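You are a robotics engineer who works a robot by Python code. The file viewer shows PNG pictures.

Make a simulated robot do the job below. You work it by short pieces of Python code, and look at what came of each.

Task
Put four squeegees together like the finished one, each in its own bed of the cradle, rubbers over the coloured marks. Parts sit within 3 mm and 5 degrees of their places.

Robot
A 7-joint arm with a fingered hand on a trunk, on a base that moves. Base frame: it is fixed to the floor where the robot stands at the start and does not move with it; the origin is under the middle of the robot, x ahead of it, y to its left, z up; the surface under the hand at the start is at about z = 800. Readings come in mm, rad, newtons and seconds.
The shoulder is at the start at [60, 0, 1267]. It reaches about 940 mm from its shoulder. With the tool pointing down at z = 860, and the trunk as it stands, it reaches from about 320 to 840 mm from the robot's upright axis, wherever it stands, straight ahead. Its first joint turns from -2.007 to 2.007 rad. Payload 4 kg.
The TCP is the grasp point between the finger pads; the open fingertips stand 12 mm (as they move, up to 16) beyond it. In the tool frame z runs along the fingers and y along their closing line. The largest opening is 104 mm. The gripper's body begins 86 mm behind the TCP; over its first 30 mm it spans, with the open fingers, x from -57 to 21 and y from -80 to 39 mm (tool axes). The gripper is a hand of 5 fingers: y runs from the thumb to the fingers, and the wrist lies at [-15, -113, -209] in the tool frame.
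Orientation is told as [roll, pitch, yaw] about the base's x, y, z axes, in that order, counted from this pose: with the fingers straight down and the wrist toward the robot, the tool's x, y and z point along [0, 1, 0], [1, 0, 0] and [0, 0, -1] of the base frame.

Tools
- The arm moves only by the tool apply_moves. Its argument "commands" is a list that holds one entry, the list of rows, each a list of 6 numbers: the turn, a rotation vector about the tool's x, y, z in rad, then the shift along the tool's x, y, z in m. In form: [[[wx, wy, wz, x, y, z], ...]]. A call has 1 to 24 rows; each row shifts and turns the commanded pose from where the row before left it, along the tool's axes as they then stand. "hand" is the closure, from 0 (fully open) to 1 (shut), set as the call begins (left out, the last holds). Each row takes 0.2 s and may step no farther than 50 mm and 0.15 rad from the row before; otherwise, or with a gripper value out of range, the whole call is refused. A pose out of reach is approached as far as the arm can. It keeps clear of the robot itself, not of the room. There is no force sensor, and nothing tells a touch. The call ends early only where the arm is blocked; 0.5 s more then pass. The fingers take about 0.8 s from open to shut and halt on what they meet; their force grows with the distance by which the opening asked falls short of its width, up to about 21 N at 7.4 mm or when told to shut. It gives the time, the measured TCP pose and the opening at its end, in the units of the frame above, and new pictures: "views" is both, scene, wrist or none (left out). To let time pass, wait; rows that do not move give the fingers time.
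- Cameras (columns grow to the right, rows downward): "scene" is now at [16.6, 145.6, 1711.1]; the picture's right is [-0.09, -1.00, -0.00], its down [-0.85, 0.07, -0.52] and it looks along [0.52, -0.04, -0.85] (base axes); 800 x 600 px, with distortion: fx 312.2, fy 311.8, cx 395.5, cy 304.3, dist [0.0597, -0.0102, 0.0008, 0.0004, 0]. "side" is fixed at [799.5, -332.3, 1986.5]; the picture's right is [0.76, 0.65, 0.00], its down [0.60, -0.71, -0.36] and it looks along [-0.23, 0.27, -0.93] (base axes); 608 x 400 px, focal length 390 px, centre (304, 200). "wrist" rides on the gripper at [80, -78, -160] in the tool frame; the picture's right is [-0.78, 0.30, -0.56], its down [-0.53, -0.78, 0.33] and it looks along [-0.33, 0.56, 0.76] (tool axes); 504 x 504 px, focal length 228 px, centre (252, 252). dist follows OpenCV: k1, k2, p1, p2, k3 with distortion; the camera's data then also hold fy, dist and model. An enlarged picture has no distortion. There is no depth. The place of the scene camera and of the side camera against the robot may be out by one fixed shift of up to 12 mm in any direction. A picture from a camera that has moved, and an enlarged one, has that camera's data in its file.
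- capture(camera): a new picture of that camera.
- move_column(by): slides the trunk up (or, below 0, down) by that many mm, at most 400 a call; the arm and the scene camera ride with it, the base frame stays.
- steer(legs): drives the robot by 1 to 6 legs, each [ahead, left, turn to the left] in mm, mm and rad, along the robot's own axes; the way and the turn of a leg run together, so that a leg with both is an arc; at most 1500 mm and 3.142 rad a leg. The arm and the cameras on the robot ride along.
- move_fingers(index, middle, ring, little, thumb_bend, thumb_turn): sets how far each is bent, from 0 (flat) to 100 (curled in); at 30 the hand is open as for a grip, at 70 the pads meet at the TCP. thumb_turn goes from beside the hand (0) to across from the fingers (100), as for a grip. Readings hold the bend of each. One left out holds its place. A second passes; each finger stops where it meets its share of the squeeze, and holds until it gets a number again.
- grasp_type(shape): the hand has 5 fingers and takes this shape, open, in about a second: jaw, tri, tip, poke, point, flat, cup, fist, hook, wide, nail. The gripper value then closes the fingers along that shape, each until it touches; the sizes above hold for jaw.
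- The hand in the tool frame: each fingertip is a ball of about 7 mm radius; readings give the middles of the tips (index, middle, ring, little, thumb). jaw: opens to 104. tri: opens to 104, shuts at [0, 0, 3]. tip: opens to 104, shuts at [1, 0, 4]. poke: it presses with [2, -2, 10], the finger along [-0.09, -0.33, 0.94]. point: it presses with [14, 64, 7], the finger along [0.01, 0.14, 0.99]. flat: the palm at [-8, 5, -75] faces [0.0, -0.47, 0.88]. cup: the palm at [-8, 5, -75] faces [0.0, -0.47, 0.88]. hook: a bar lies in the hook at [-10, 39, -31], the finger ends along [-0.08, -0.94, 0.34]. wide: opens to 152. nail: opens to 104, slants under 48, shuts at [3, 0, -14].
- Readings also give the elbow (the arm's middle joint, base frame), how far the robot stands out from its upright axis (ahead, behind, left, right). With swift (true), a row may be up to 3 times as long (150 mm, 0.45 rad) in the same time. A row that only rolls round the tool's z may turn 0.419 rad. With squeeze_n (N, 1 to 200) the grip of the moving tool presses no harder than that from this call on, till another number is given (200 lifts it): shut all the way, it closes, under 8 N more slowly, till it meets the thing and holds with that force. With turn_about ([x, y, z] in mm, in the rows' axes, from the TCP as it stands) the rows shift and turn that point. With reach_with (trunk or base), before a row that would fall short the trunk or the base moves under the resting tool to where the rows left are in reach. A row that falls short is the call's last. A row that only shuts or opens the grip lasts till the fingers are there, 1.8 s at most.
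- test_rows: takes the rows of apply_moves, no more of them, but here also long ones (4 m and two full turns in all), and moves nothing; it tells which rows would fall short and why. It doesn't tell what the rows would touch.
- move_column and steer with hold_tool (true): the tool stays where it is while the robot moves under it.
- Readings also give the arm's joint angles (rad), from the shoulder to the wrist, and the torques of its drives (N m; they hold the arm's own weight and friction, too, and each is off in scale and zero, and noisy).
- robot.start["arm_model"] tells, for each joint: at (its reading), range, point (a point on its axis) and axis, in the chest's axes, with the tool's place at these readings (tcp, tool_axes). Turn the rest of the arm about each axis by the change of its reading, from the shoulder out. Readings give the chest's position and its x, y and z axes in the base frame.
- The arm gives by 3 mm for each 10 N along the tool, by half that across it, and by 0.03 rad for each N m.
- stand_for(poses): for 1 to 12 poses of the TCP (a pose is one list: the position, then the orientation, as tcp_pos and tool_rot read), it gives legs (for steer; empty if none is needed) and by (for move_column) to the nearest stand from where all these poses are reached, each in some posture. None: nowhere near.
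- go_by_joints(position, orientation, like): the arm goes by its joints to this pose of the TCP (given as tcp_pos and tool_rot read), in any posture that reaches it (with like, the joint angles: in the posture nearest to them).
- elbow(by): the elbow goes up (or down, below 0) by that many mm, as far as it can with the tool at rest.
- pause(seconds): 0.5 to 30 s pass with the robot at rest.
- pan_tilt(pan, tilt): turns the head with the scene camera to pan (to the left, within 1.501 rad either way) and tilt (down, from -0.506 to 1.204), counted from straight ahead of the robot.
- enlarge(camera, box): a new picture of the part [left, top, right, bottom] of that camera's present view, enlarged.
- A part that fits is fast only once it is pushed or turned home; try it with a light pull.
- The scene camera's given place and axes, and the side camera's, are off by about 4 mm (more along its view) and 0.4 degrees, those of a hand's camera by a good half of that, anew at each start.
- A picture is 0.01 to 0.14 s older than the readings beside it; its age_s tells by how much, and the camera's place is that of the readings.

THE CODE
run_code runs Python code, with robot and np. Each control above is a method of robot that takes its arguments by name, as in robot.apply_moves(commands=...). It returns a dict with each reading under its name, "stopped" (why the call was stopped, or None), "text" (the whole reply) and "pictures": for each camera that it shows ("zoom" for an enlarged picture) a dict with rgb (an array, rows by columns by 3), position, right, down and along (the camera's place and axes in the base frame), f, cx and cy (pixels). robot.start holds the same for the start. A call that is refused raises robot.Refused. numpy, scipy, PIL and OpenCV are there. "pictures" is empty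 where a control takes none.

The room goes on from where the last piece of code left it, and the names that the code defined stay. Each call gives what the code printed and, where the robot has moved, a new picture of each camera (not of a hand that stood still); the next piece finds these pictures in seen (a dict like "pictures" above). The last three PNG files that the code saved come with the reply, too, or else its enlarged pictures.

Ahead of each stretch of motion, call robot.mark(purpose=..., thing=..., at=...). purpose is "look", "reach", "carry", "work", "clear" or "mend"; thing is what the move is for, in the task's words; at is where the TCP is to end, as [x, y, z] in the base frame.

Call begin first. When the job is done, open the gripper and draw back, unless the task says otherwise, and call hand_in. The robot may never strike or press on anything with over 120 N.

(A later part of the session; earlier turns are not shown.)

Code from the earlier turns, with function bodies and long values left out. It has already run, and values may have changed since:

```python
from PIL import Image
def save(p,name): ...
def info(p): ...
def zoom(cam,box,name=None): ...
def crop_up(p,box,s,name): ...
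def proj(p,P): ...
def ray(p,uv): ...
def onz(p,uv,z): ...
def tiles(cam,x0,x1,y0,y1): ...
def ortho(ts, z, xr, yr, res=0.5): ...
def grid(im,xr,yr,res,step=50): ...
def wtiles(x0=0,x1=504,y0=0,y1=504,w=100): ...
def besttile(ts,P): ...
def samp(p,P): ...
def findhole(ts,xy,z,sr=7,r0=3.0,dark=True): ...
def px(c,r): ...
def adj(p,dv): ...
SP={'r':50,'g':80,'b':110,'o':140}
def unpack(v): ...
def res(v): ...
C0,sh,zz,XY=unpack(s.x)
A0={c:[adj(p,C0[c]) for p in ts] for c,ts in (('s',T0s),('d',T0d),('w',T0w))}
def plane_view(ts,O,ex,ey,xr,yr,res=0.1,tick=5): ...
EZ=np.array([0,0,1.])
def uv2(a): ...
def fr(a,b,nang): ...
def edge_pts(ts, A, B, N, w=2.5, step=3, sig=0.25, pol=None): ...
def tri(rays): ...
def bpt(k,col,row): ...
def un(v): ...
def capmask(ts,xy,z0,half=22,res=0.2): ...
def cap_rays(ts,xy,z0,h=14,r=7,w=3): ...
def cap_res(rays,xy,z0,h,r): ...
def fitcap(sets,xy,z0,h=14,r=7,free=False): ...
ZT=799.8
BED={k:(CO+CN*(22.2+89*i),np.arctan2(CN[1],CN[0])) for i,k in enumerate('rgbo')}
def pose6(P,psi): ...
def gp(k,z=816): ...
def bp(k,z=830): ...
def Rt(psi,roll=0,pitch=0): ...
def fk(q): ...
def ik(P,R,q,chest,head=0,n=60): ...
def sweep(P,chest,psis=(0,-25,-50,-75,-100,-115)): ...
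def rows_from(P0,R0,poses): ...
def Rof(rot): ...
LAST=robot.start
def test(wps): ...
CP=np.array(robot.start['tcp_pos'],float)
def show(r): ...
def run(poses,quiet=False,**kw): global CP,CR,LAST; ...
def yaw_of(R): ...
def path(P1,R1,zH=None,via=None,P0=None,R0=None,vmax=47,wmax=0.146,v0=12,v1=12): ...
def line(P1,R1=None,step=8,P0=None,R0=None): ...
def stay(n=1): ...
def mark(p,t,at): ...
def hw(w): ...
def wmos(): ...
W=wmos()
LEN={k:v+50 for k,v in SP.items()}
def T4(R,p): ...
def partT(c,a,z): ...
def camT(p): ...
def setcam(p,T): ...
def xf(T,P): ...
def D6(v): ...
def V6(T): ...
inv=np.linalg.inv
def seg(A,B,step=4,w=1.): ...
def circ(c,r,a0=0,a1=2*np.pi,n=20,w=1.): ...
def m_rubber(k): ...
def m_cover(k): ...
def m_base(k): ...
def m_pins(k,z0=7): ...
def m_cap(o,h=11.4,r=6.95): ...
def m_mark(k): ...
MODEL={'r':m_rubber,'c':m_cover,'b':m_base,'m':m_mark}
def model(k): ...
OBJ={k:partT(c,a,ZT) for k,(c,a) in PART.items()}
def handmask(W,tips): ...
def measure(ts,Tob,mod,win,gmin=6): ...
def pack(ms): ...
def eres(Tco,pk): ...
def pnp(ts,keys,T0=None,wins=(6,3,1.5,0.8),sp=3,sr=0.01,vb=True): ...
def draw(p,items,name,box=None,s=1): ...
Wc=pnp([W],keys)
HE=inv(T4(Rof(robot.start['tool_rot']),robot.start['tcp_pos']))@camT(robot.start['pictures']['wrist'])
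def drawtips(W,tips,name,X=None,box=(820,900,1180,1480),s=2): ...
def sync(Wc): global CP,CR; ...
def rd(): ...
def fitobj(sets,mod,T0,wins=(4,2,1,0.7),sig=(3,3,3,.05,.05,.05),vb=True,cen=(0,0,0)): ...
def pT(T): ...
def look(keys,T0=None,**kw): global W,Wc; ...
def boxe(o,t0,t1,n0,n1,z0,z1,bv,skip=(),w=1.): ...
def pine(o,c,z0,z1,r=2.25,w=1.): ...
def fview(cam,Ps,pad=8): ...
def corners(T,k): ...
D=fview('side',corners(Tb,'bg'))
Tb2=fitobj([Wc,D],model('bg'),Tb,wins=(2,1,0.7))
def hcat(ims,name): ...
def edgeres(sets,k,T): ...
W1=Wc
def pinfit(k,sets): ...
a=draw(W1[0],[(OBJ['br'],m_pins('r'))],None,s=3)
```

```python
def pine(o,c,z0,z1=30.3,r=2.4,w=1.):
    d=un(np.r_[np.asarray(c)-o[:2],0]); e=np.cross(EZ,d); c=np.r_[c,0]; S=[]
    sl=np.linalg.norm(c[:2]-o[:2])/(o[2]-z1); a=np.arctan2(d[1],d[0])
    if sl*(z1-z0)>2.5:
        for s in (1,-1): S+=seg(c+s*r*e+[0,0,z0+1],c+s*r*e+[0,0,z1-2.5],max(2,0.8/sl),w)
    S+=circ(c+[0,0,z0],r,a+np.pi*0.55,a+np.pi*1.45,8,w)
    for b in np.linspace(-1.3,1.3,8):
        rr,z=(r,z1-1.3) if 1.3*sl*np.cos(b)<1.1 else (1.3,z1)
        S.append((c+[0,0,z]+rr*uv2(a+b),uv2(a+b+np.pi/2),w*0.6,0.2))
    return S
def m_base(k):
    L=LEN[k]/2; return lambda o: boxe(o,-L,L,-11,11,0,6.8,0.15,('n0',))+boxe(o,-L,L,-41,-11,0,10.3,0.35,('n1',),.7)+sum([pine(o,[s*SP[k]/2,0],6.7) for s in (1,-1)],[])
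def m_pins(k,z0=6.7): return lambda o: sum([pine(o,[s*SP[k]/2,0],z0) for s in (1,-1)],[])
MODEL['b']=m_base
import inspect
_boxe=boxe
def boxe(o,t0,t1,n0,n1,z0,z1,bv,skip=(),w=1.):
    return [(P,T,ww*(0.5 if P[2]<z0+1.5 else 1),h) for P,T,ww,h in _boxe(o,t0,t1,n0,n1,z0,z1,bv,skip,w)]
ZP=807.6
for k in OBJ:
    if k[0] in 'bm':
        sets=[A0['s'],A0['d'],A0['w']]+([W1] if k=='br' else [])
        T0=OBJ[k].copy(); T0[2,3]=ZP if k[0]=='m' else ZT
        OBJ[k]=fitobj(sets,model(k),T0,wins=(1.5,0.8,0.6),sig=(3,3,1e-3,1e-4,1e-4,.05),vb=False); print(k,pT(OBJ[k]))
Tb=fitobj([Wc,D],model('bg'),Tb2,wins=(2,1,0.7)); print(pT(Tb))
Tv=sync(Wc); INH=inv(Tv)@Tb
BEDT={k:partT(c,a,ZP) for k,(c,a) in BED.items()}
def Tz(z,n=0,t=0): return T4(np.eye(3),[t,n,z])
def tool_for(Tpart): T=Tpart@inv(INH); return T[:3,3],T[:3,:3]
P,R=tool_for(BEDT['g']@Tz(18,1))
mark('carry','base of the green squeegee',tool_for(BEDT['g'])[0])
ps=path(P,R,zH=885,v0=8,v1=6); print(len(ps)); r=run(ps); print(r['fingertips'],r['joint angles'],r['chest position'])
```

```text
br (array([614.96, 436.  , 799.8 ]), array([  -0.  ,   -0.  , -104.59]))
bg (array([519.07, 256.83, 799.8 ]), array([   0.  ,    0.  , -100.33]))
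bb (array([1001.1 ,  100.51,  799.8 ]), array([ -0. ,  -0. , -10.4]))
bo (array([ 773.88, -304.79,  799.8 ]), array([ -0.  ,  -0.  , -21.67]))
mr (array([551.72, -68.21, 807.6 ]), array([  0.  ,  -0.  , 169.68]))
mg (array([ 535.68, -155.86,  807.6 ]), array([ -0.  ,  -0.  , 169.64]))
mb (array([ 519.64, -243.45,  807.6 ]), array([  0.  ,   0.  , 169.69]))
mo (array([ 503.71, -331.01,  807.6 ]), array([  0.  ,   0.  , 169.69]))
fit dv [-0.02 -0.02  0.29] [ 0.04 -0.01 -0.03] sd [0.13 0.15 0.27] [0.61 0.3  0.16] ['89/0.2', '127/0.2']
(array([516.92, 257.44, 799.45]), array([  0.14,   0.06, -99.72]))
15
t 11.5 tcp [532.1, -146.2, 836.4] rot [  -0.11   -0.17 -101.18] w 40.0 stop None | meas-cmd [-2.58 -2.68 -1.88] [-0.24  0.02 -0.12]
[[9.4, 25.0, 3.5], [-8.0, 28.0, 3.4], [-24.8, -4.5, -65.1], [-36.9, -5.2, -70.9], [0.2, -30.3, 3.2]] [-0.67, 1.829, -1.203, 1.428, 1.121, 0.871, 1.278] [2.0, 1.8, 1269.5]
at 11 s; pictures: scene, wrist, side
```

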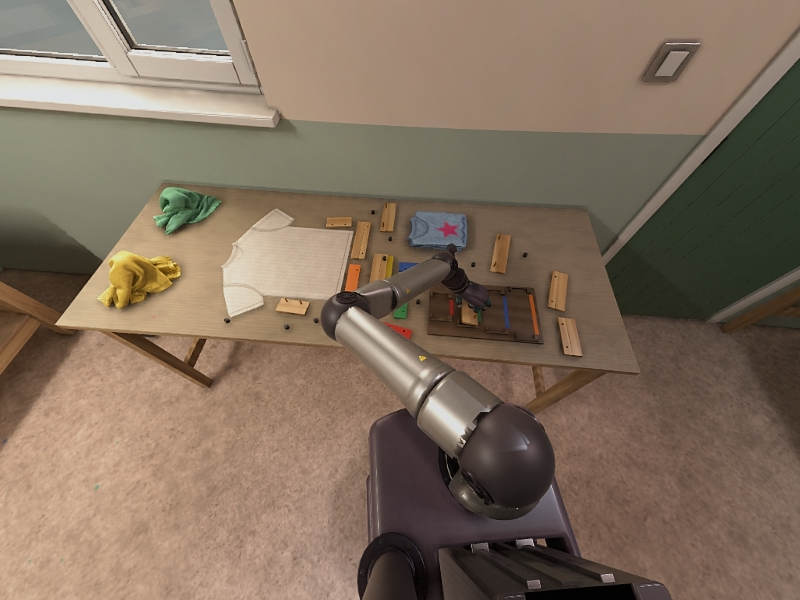

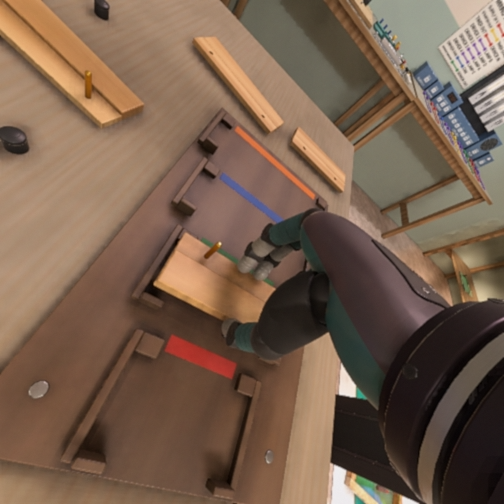

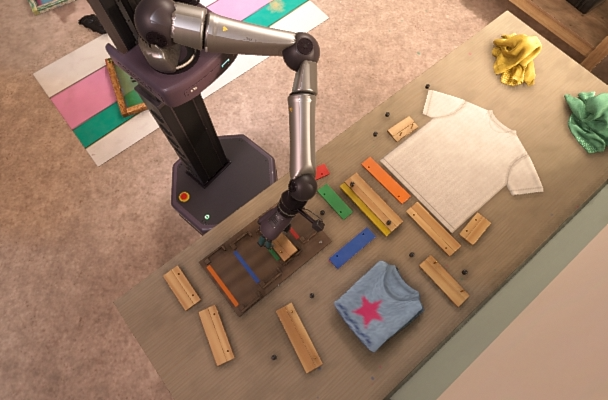

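```python
def m_screw(o): return circ([0,0,0],3.95,n=24)
MODEL['s']=lambda k:m_screw
OBJ['s1']=T4(np.eye(3),[*XY['sc1'],808.2]); OBJ['s2']=T4(np.eye(3),[*XY['sc2'],808.2])
Tv=look(['mr','mb','mo','bo','cb','cg','kG','kH','s1','s2'])
T0=Tv@INH; D=fview('side',corners(T0,'bg')); S=fview('scene',corners(T0,'bg'))
a=draw(Wc[0],[(T0,model('bg'))],None,box=(500,850,1250,1500),s=1); b=draw(D[0],[(T0,model('bg'))],None,s=2); c=draw(S[0],[(T0,model('bg'))],None,s=2)
hcat([a,b,c],'a.png')
```

```text
pnp dv [ 0.78  2.78 -1.72] [ 0.08 -0.18 -0.16] mr:48/0.2 mb:63/0.1 mo:108/0.2 bo:136/0.2 cb:192/0.1 cg:169/0.1 kG:27/0.4 kH:23/0.5 s1:24/0.3 s2:24/0.3
tool vis [ 532.64 -144.31  836.45] yaw -100.99 tilt [-0.13  0.11] vis-read [-0.42  2.94  0.59] [ 0.07 -0.09  0.23]
at 11 s; pictures: a.png
```

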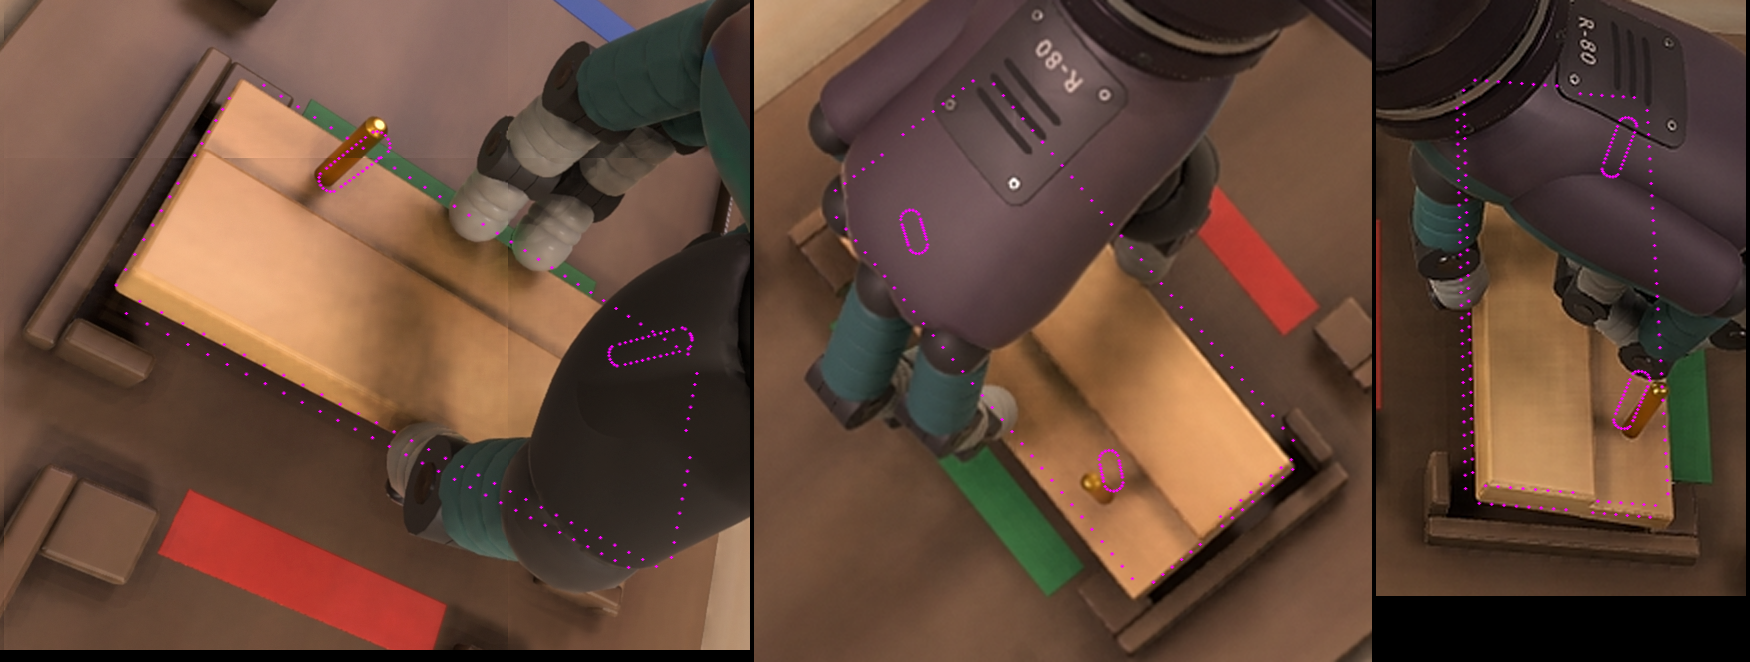

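```python
def multifit(sets,mod,T0,starts,cen=(0,-15,5)):
    best=[]
    for v in starts:
        Cn=T4(np.eye(3),cen); T=fitobj(sets,mod,T0@Cn@D6(np.array(v,float))@inv(Cn),wins=(4,2.5,1.5,0.8),sig=(5,5,5,.2,.1,.1),vb=False,cen=cen)
        sc=0
        for ts in sets:
            ms=measure(ts,T,mod,0.8)
            if len(ms)>3: pk=pack(ms); sc+=np.sum(np.exp(-(eres(inv(camT(ts[0]))@T,pk)/0.6)**2)*pk[3]/ts[0]['f'])
        best.append((sc,T))
    best.sort(key=lambda x:-x[0]); print([round(b[0]) for b in best]); return best[0][1]
Tb=multifit([Wc,D,S],model('bg'),T0,[(0,n,z,rx,0,0) for n in (0,3) for z in (0,-4) for rx in (-0.1,-0.2)])
rel=inv(BEDT['g'])@Tb; print('in bed frame',pT(rel)); print('corners',xf(rel,[[s*65,n,0] for s in (1,-1) for n in (-41,11)]))
print('tips in part frame',xf(inv(Tb)@Tv,np.array(LAST['fingertips'])[[0,1,4]]+[1.6,0.8,0.15]))
a=draw(Wc[0],[(Tb,model('bg'))],None,box=(500,850,1250,1500),s=1); b=draw(D[0],[(Tb,model('bg'))],None,s=1.5); c=draw(S[0],[(Tb,model('bg'))],None,s=1.5)
hcat([a,b,c],'a.png')
```

```text
[152, 152, 152, 152, 152, 152, 152, 152]
in bed frame (array([ 1.79,  4.26, 10.76]), array([-7.93, -0.35, -0.08]))
corners [[ 66.7  -36.45  16.81]
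 [ 66.82  15.06   9.63]
 [-63.3  -36.26  16.02]
 [-63.18  15.25   8.84]]
tips in part frame [[ -7.41   8.68  15.89]
 [ 10.02  11.47  16.3 ]
 [  1.22 -46.2    8.37]]
at 11 s; pictures: a.png
```

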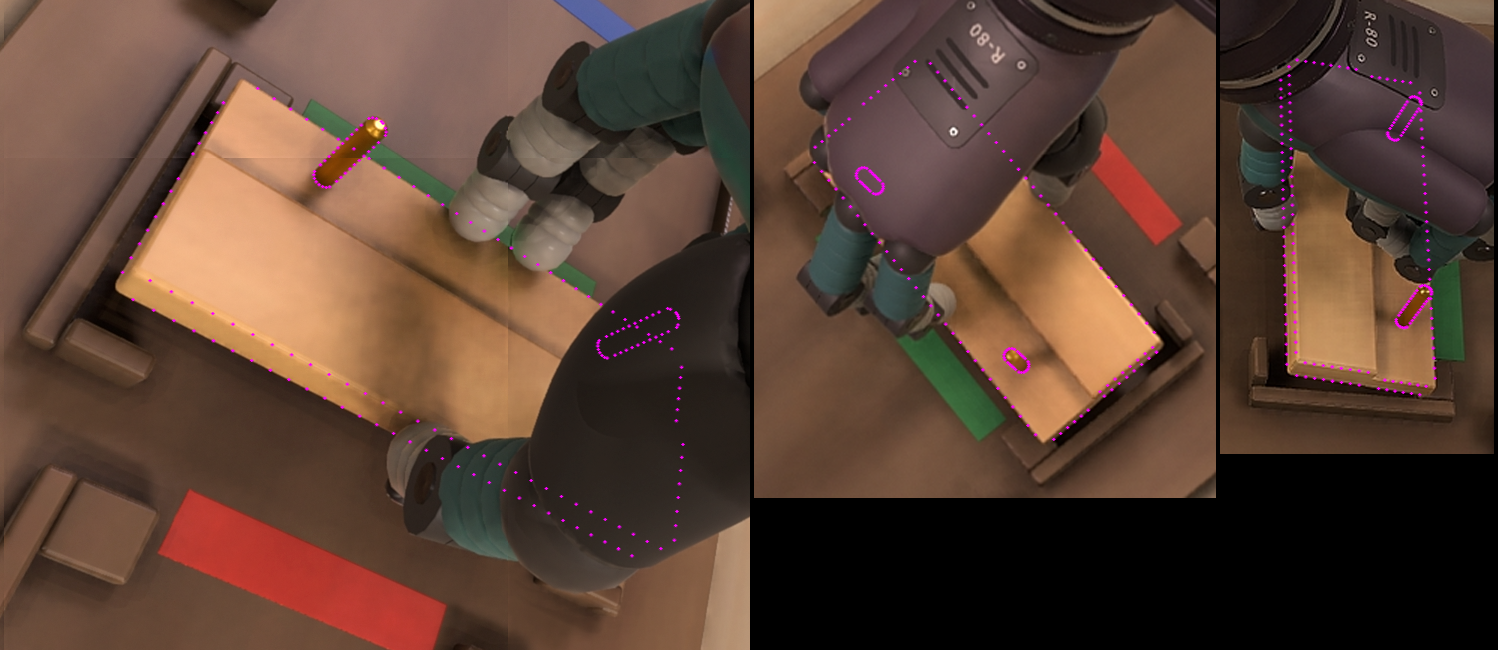

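```python
a=drawtips(W,np.array(LAST['fingertips'])+[1.6,0.8,0.15],None,box=(860,920,1160,1400),s=2)
p=zoom('wrist',[225,235,285,295]); 
q=zoom('scene',[450,295,490,325])
hcat([a,p['rgb'],q['rgb']],'a.png'); print(LAST['text'])
print(robot.test_rows(commands=[[[0,0,0,0,0,0]]])['text'])
```

```text
time_s: 11.5
tcp_pos: [532.1, -146.2, 836.4]
tool_rot: [-0.002, -0.003, -1.766]
gripper_width: 40.0
shape: tri
bend: [56.0, 54.0, 100.0, 100.0, 55.0, 100.0]
fingertips: [[9.4, 25.0, 3.5], [-8.0, 28.0, 3.4], [-24.8, -4.5, -65.1], [-36.9, -5.2, -70.9], [0.2, -30.3, 3.2]]
joint angles: [-0.67, 1.829, -1.203, 1.428, 1.121, 0.871, 1.278]
joint torques: [2.09, -12.21, -10.13, 2.44, -0.77, -0.35, 0.03]
elbow: [323.2, 210.8, 1179.0]
joints allow a turn about the tool's z of: [1.92, -0.524]
trunk travel left (down, up): [-847.0, 143.0]
robot x, y, heading: [1.0, 0.9, -0.003]
stands out: [598.0, 276.0, 288.0, 276.0]
chest position: [2.0, 1.8, 1269.5]
chest axes: [[1.0, 0.0, -0.0018], [0.0, 1.0, -0.0011], [0.0018, 0.0011, 1.0]]
head pan, tilt: [-0.086, 1.019]
every row is in reach
fingertips at the last pose, as now bent (base frame): [[537.0, -171.0, 831.0], [519.0, -171.0, 831.0], [510.0, -136.0, 900.0], [498.0, -133.0, 907.0], [539.0, -116.0, 832.0]]
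at 11 s; pictures: scene, wrist, side, a.png
```

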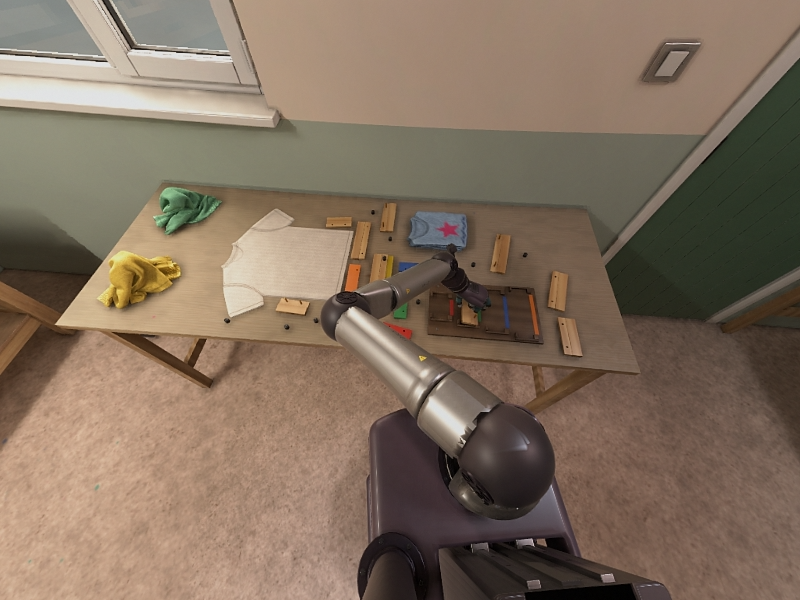

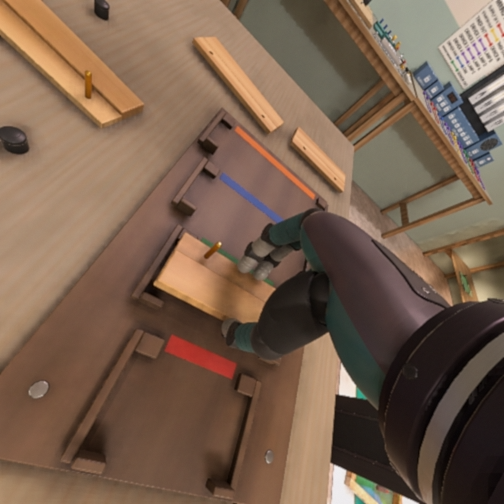

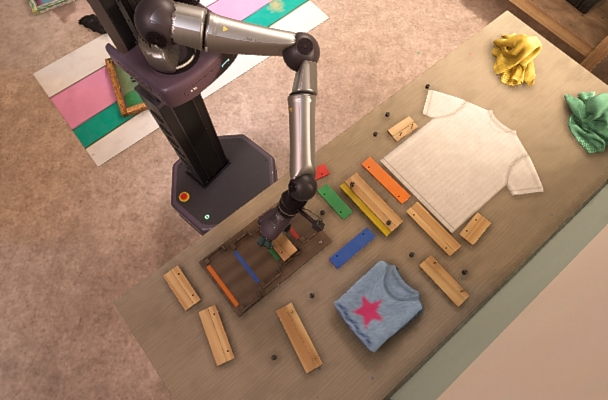

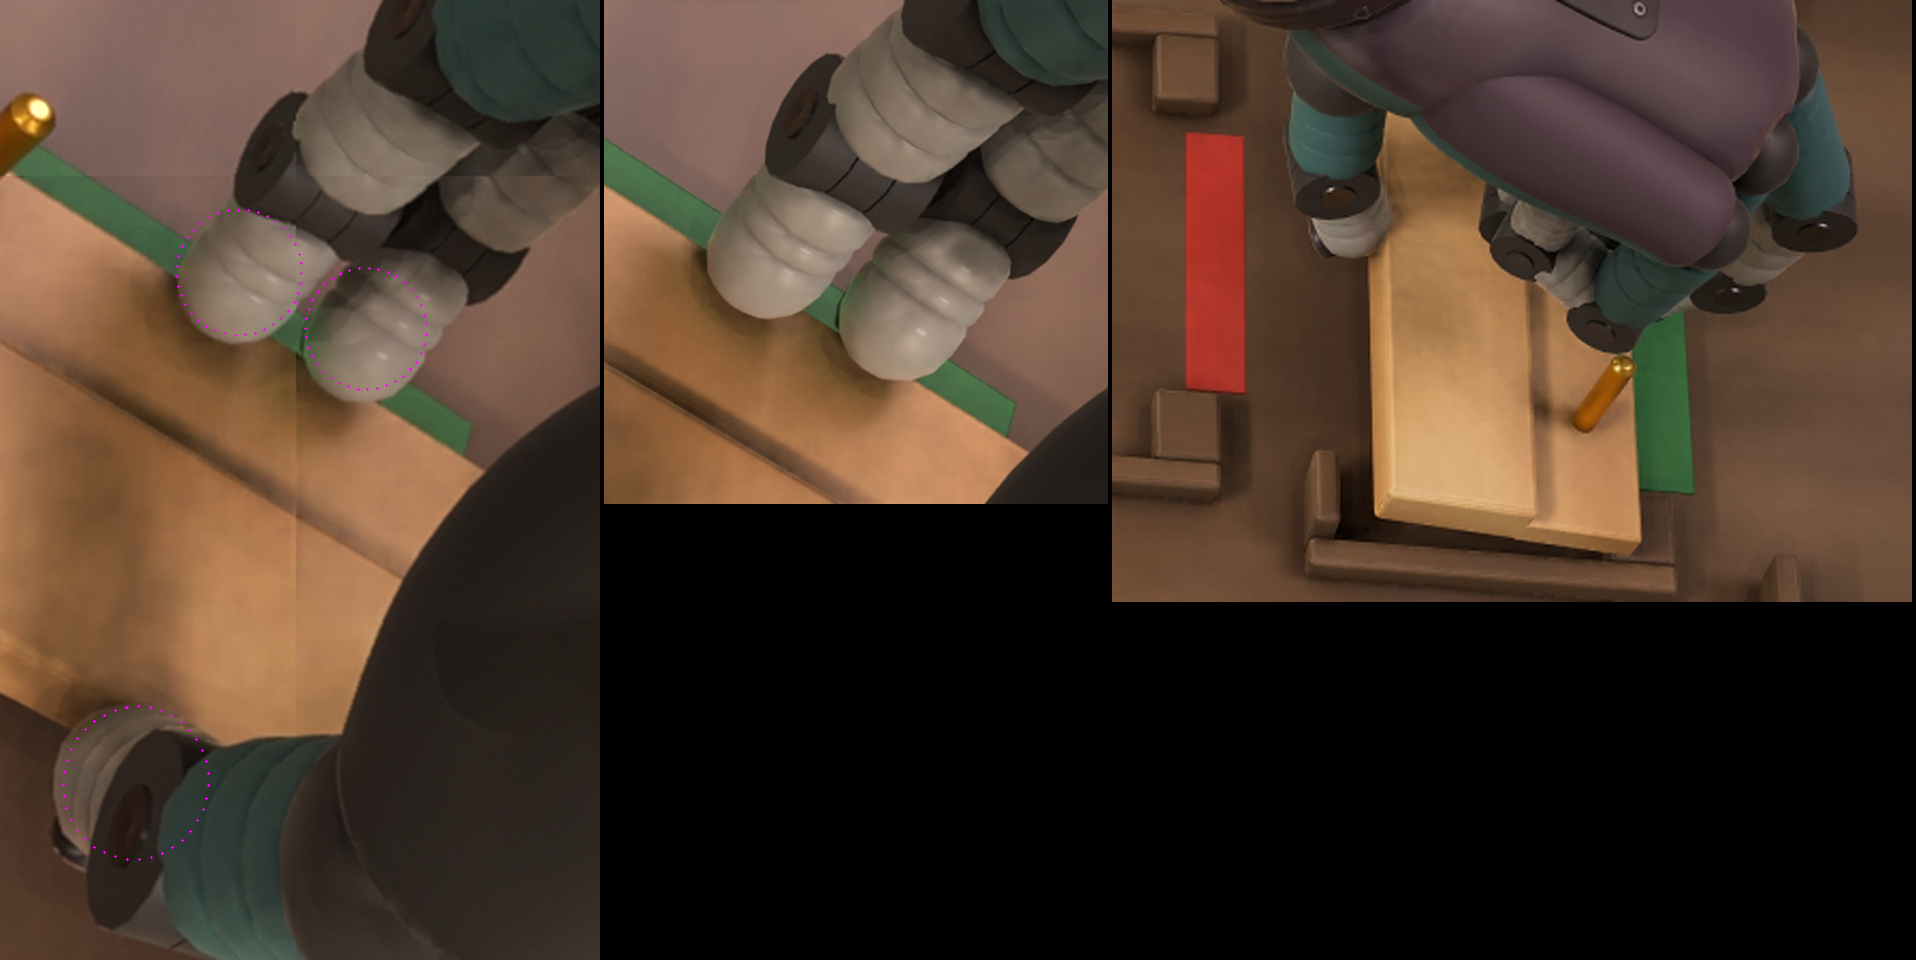

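```python
mark('mend','base of the green squeegee',CP)
LAST=robot.pause(seconds=0.5); show(LAST); print(LAST['fingertips'],LAST['bend'])
q=zoom('scene',[450,295,490,325]); p=zoom('wrist',[140,210,290,360]); hcat([p['rgb'],q['rgb']],'a.png')
```

```text
t 12.0 tcp [532.3, -146.4, 836.3] rot [  -0.06   -0.06 -101.01] w 40.0 stop None | meas-cmd [-2.38 -2.88 -1.98] [-0.14 -0.06  0.06]
[[9.4, 25.0, 3.5], [-8.0, 28.0, 3.4], [-24.8, -4.5, -65.1], [-36.9, -5.2, -70.9], [0.2, -30.3, 3.2]] [56.0, 54.0, 100.0, 100.0, 55.0, 100.0]
at 12 s; pictures: scene, wrist, side, a.png
```

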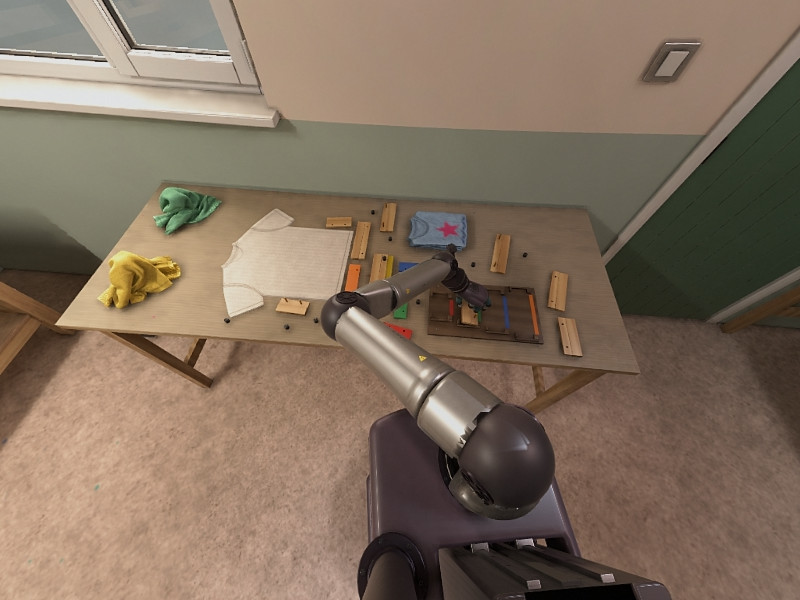

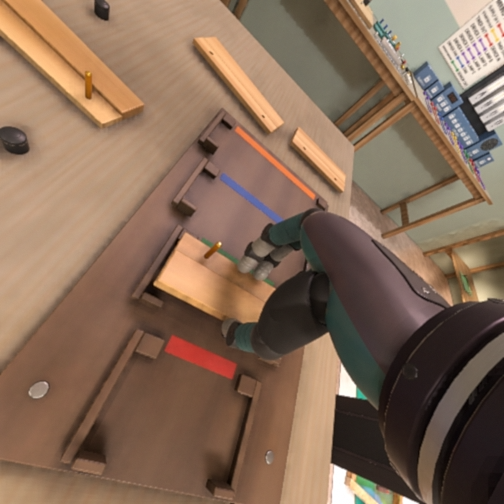

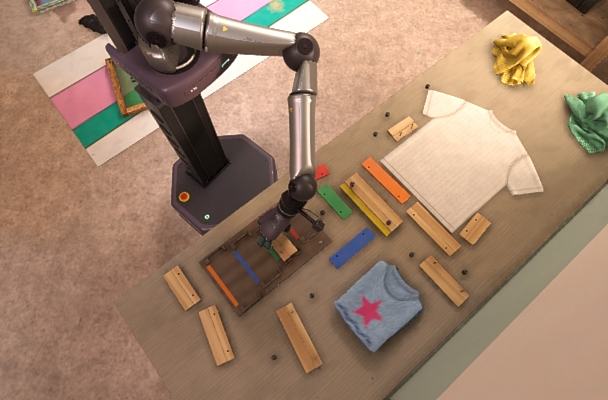

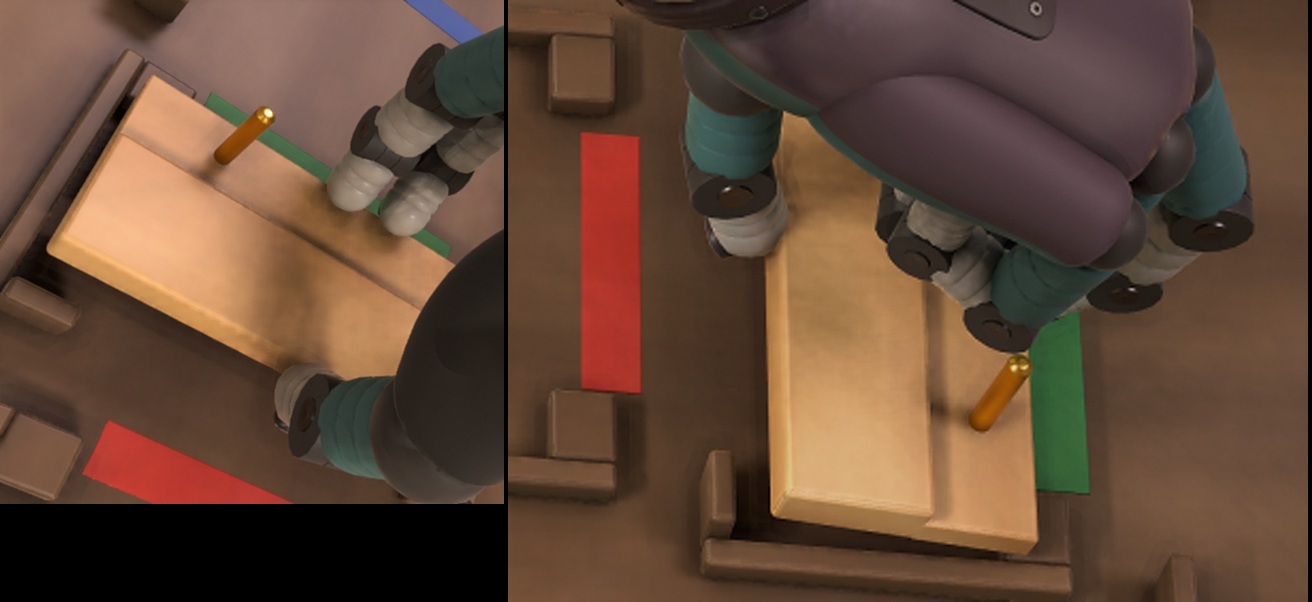

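```python
def onx(q,uv,x):
    d=ray(q,uv); return q['position']+d*(x-q['position'][0])/d[0]
q=setcam(W,HE); off=np.array([1.6,0.8,0.15])
for nm,uv,x in (('DIP66',(1016.5,954),16),('PIP66',(1078,902),15),('tip66',(820+367/2,900+224/2),8.1),('thIP66',(912,1379),10),('thnail66',(866,1395),4),('thtip',(820+170/2,900+930/2),0),
                ('DIP40',(860+268/2,920+148/2),17),('PIP40',(860+403/2,920+15/2),16),('tip40',(860+240/2,920+282/2),9.4),('thIP40',(860+133/2,920+828/2),10)):
    print(nm,onx(q,uv,x+off[0])-off)
p=zoom('side',[255,230,285,255]); Image.fromarray(p['rgb']).save('a.png')
```

```text
DIP66 [ 16.    43.74 -10.52]
PIP66 [ 15.    49.83 -28.93]
tip66 [ 8.1  38.34  2.91]
thIP66 [ 10.   -47.8  -20.12]
thnail66 [  4.   -47.78   8.13]
thtip [ -0.   -40.65   5.11]
DIP40 [17.   32.05 -9.38]
PIP40 [ 16.    42.39 -27.71]
tip40 [ 9.4  23.28  2.33]
thIP40 [ 10.   -40.39 -19.61]
at 12 s; pictures: a.png
```

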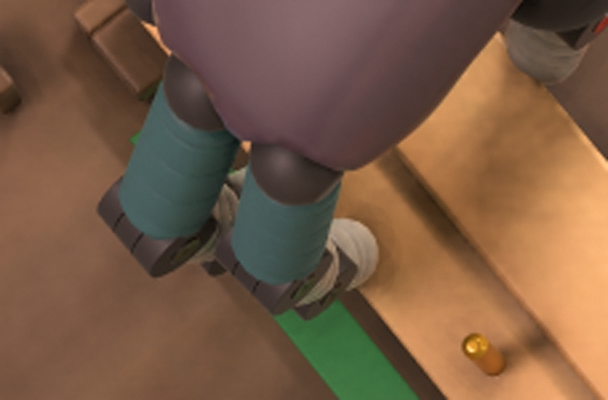

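```python
Tv=sync(Wc); INH=inv(Tv)@Tb
P,R=tool_for(BEDT['g']@Tz(8.5,0.8))
mark('carry','base of the green squeegee',tool_for(BEDT['g'])[0])
P1,R1=tool_for(BEDT['g']@Tz(12,1.5))
ps=line(P1,R1,4); ps+=line(P,R,4,P1,R1); print(len(ps)); r=run(ps); print(r['fingertips'])
def held(k,keys,cams=('side','scene'),box=(500,850,1250,1500),sig=(3,3,3,.05,.03,.03),wins=(3,2,1,0.7),tgt=None,pic=True,cen=(0,-10,5)):
    global Tv,Tb,INH,SETS
    Tv=look(keys); T0=Tv@INH; SETS=[Wc]
    for c in cams:
        V=fview(c,corners(T0,k))
        if c=='scene': V=scene_fix(V)
        SETS.append(V)
    Tb=fitobj(SETS,model(k),T0,wins=wins,sig=sig,cen=cen); INH=inv(Tv)@Tb; sync(Wc)
    if tgt is not None: print('rel. to target',pT(inv(tgt)@Tb))
    if pic: hcat([draw(Wc[0],[(Tb,model(k))],None,box=box,s=0.8)]+[draw(besttile(V,Tb[:3,3])[0],[(Tb,model(k))],None,s=1.2) for V in SETS[1:]],'a.png')
SKEYS=['mr','mg','mb','mo','s1','s2','kG','kH','bo','cb','rb','kD','rg']
def scene_fix(V):
    ex=fview('scene',[OBJ[k][:3,3] for k in SKEYS],pad=10)
    T=camT(pnp(ex,SKEYS,wins=(4,2,1),sp=1.5,sr=0.004)[0]); return [setcam(p,T) for p in V]
held('bg',['mr','mb','mo','bo','cb','cg','kG','kH','s1','s2'],tgt=BEDT['g'])
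```

```text
3
t 13.1 tcp [534.7, -139.5, 829.9] rot [   0.23   -7.68 -101.24] w 40.0 stop None | meas-cmd [-0.61 -0.59 -2.01] [ 0.41  0.04 -0.35]
[[9.4, 25.0, 3.5], [-8.0, 28.0, 3.4], [-24.8, -4.5, -65.1], [-36.9, -5.2, -70.9], [0.2, -30.3, 3.2]]
pnp dv [ 1.25  2.41 -1.6 ] [ 0.05 -0.12 -0.01] mr:48/0.1 mb:62/0.1 mo:108/0.1 bo:144/0.3 cb:199/0.1 cg:170/0.1 kG:34/0.5 kH:33/0.6 s1:24/0.5 s2:24/0.3
tool vis [ 534.85 -137.72  830.52] yaw -100.99 tilt [-7.69  1.38] vis-read [-0.83  2.68  0.6 ] [ 0.01 -0.1   0.09]
pnp dv [-0.27 -0.15  0.14] [-0.01  0.02 -0.01] mr:44/0.1 mg:41/0.1 mb:88/0.1 mo:108/0.1 s2:24/0.2 kG:34/0.1 kH:34/0.2 bo:144/0.2 cb:152/0.1 rb:76/0.1 kD:34/0.2 rg:56/0.1
fit dv [-0.02 -0.07  0.09] [-0.18  0.04  0.02] sd [0.09 0.11 0.26] [0.44 0.28 0.14] ['84/0.1', '107/0.1', '109/0.1']
rel. to target (array([ 0.74, -0.43,  7.07]), array([-0.44, -0.2 , -0.09]))
at 13 s; pictures: scene, wrist, side, a.png
```

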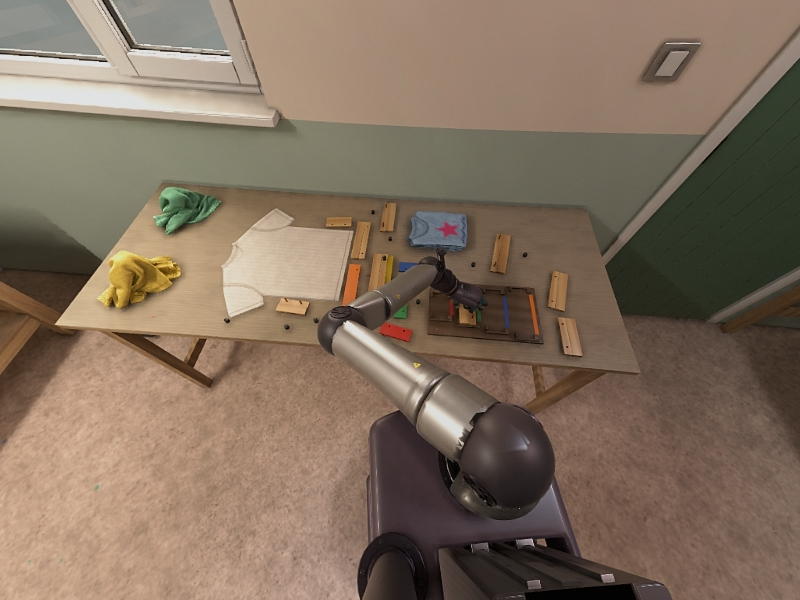

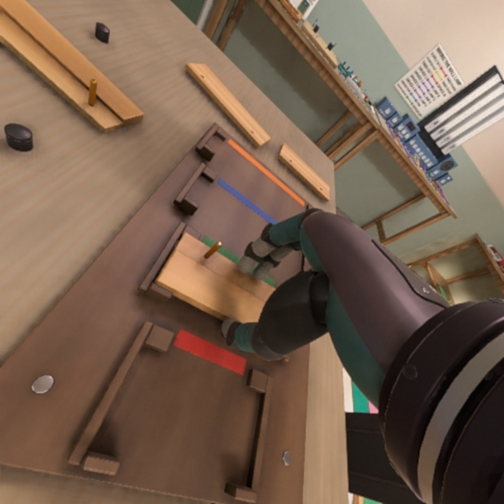

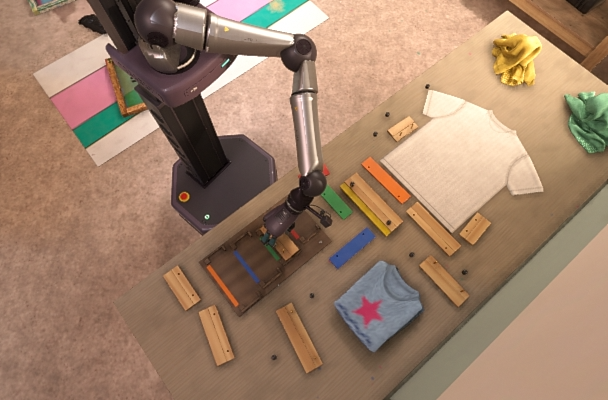

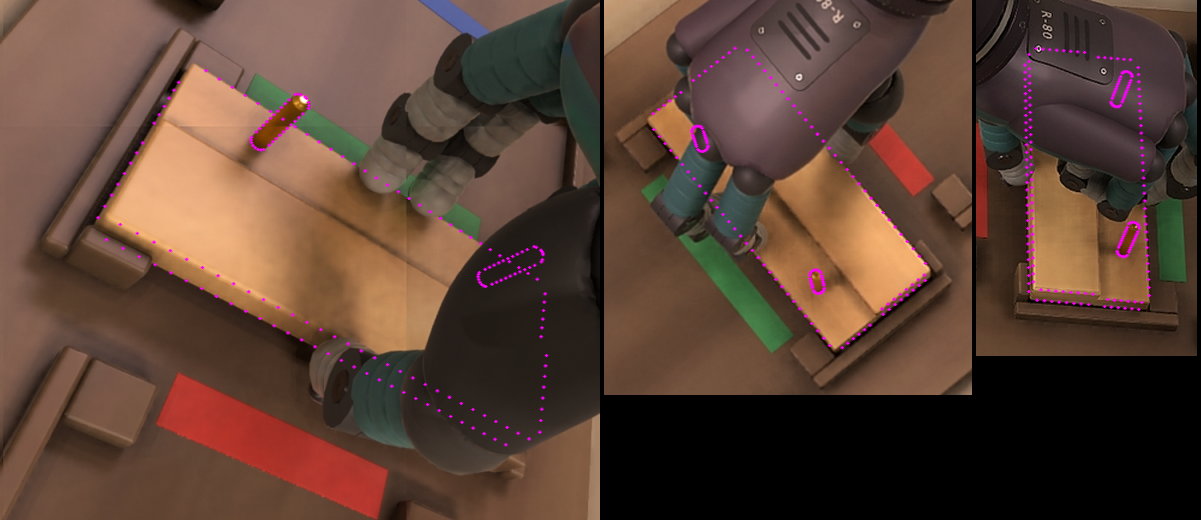

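```python
P1,R1=tool_for(BEDT['g']@Tz(6.3,0)); P,R=tool_for(BEDT['g']@Tz(0,0))
ps=line(P1,R1,4); ps+=line(P,R,3.2,P1,R1); r=run(ps); print(r['fingertips'],r['joint torques'])
held('bg',['mr','mb','mo','bo','cb','cg','kG','kH','s1','s2'],tgt=BEDT['g'])
```

```text
t 14.2 tcp [535.1, -140.3, 824.9] rot [   0.11   -8.31 -101.13] w 40.0 stop None | meas-cmd [-0.34 -2.15  1.6 ] [-0.02  0.2  -0.23]
[[9.4, 25.0, 3.5], [-8.0, 28.0, 3.4], [-24.8, -4.5, -65.1], [-36.9, -5.2, -70.9], [0.2, -30.3, 3.2]] [1.52, -12.21, -10.03, 2.81, -1.1, -0.21, 0.08]
pnp dv [ 0.77  2.6  -0.87] [ 0.1  -0.19 -0.12] mr:44/0.1 mb:62/0.1 mo:108/0.1 bo:144/0.3 cb:199/0.1 cg:171/0.1 kG:34/0.6 kH:31/0.6 s1:24/0.5 s2:24/0.3
tool vis [ 535.2  -137.52  825.47] yaw -100.99 tilt [-8.26  1.51] vis-read [-0.68  2.3  -0.32] [ 0.04 -0.09  0.22]
pnp dv [-0.24 -0.13  0.3 ] [-0.01  0.02 -0.01] mr:38/0.1 mg:47/0.2 mb:88/0.1 mo:108/0.1 s2:24/0.2 kG:34/0.1 kH:34/0.2 bo:144/0.1 cb:153/0.0 rb:81/0.1 kD:34/0.2 rg:55/0.1
fit dv [-0.   -0.01  0.04] [-0.03  0.02  0.03] sd [0.09 0.11 0.25] [0.44 0.26 0.14] ['84/0.1', '104/0.2', '102/0.1']
rel. to target (array([ 0.43, -0.55,  2.22]), array([ 0.11, -0.21, -0.06]))
at 14 s; pictures: scene, wrist, side, a.png
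```

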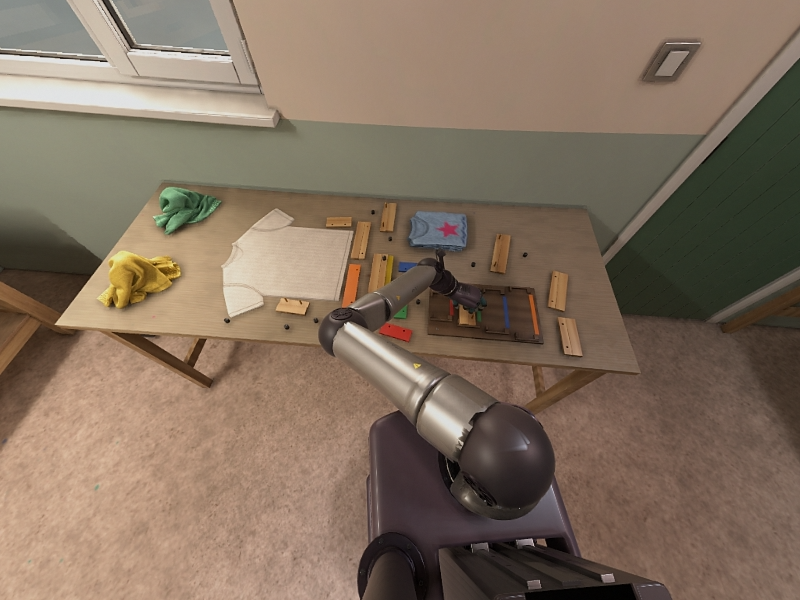

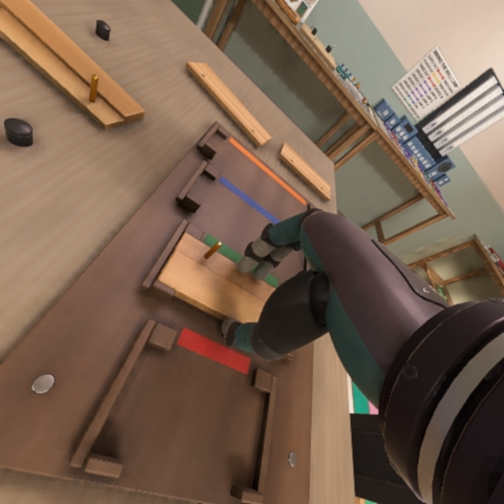

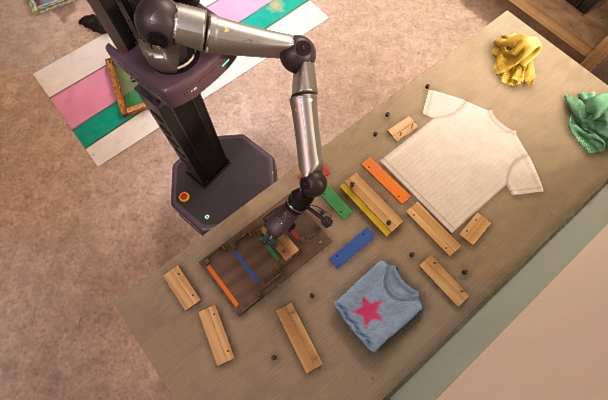

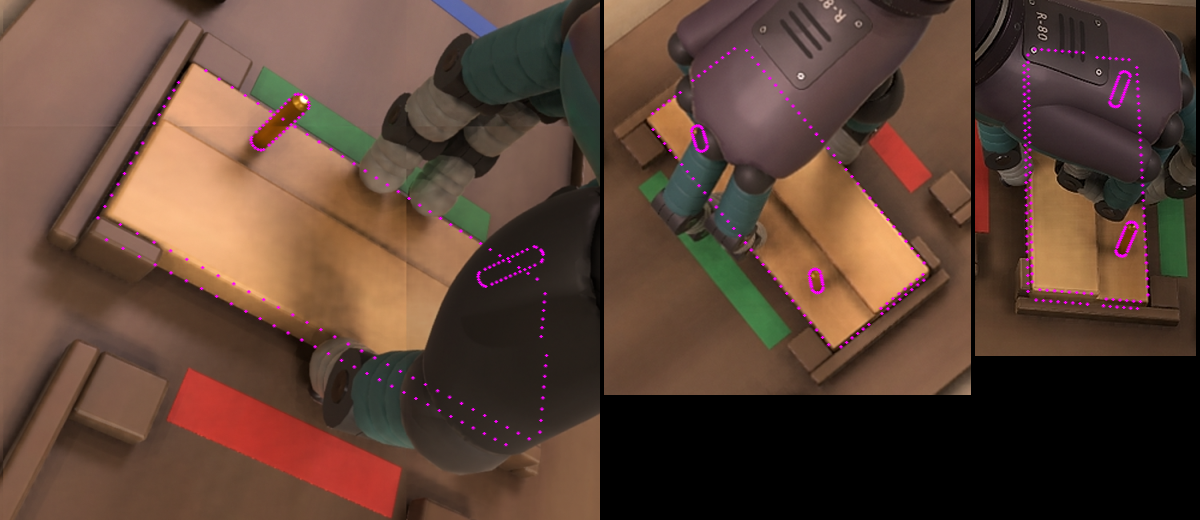

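```python
mark('clear','base of the green squeegee',CP+[0,0,30])
r=run(stay(),hand=hw(64)); print(r['fingertips'])
OBJ['bg']=BEDT['g'].copy()
def yaw_n(T): return np.degrees(np.arctan2(T[1,1],T[0,1]))
psi=yaw_n(OBJ['br']); G=xf(OBJ['br'],[0,-15-2.5,0]); G[2]=810.3
mark('reach','base of the red squeegee',G)
ps=path(G+[0,0,20],psi,zH=890,v0=10,v1=6); print(len(ps)); r=run(ps); print(r['fingertips'])
Tv=look(['br','kA','kB','kC','ro','co','cr'])
D=fview('side',corners(OBJ['bg'],'bg')); S=scene_fix(fview('scene',corners(OBJ['bg'],'bg')))
T=fitobj([D,S],model('bg'),OBJ['bg'],wins=(2,1,0.7)); print(pT(inv(BEDT['g'])@T))
hcat([draw(D[0],[(T,model('bg'))],None,s=1.5),draw(S[0],[(T,model('bg'))],None,s=1.5),W['rgb'][750:1500,500:1250]],'a.png')
```

```text
t 15.8 tcp [535.8, -139.9, 826.2] rot [   0.23   -8.14 -101.18] w 68.8 stop None | meas-cmd [ 0.6  -2.38  0.73] [ 0.23 -0.19 -0.17]
[[8.5, 39.0, 3.9], [-8.0, 38.6, 4.1], [-25.2, -7.7, -55.9], [-35.3, -8.1, -61.2], [-0.2, -44.0, 2.5]]
16
t 19.6 tcp [601.3, 439.4, 829.2] rot [ -0.06  -0.23 -14.9 ] w 67.2 stop None | meas-cmd [ 3.27 -1.   -1.1 ] [-0.11 -0.21 -0.31]
[[8.5, 39.0, 3.9], [-8.0, 38.6, 4.1], [-25.2, -7.7, -55.9], [-35.3, -8.1, -61.2], [0.0, -41.1, 2.6]]
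pnp dv [ 1.14 -1.69 -0.39] [ 0.09 -0.08 -0.13] br:102/0.2 kB:34/0.3 kC:34/0.4 co:185/0.1 cr:154/0.1
tool vis [602.95 438.78 831.4 ] yaw -14.72 tilt [-0.04 -0.23] vis-read [1.7  0.01 1.44] [0.02 0.01 0.18]
pnp dv [-0.42 -0.28  0.12] [-0.01  0.02 -0.01] mr:48/0.1 mg:68/0.1 mb:88/0.0 mo:108/0.1 s1:24/0.2 s2:24/0.2 kG:34/0.1 kH:34/0.2 bo:142/0.2 cb:153/0.0 rb:181/0.1 kD:34/0.1 rg:116/0.1
fit dv [ 0.3   0.51 -0.18] [-0.39  0.06  0.  ] sd [0.14 0.12 0.27] [0.53 0.3  0.11] ['143/0.2', '196/0.1']
(array([ 0.3 ,  0.51, -0.18]), array([-0.39,  0.06,  0.  ]))
at 20 s; pictures: scene, wrist, side, a.png
```

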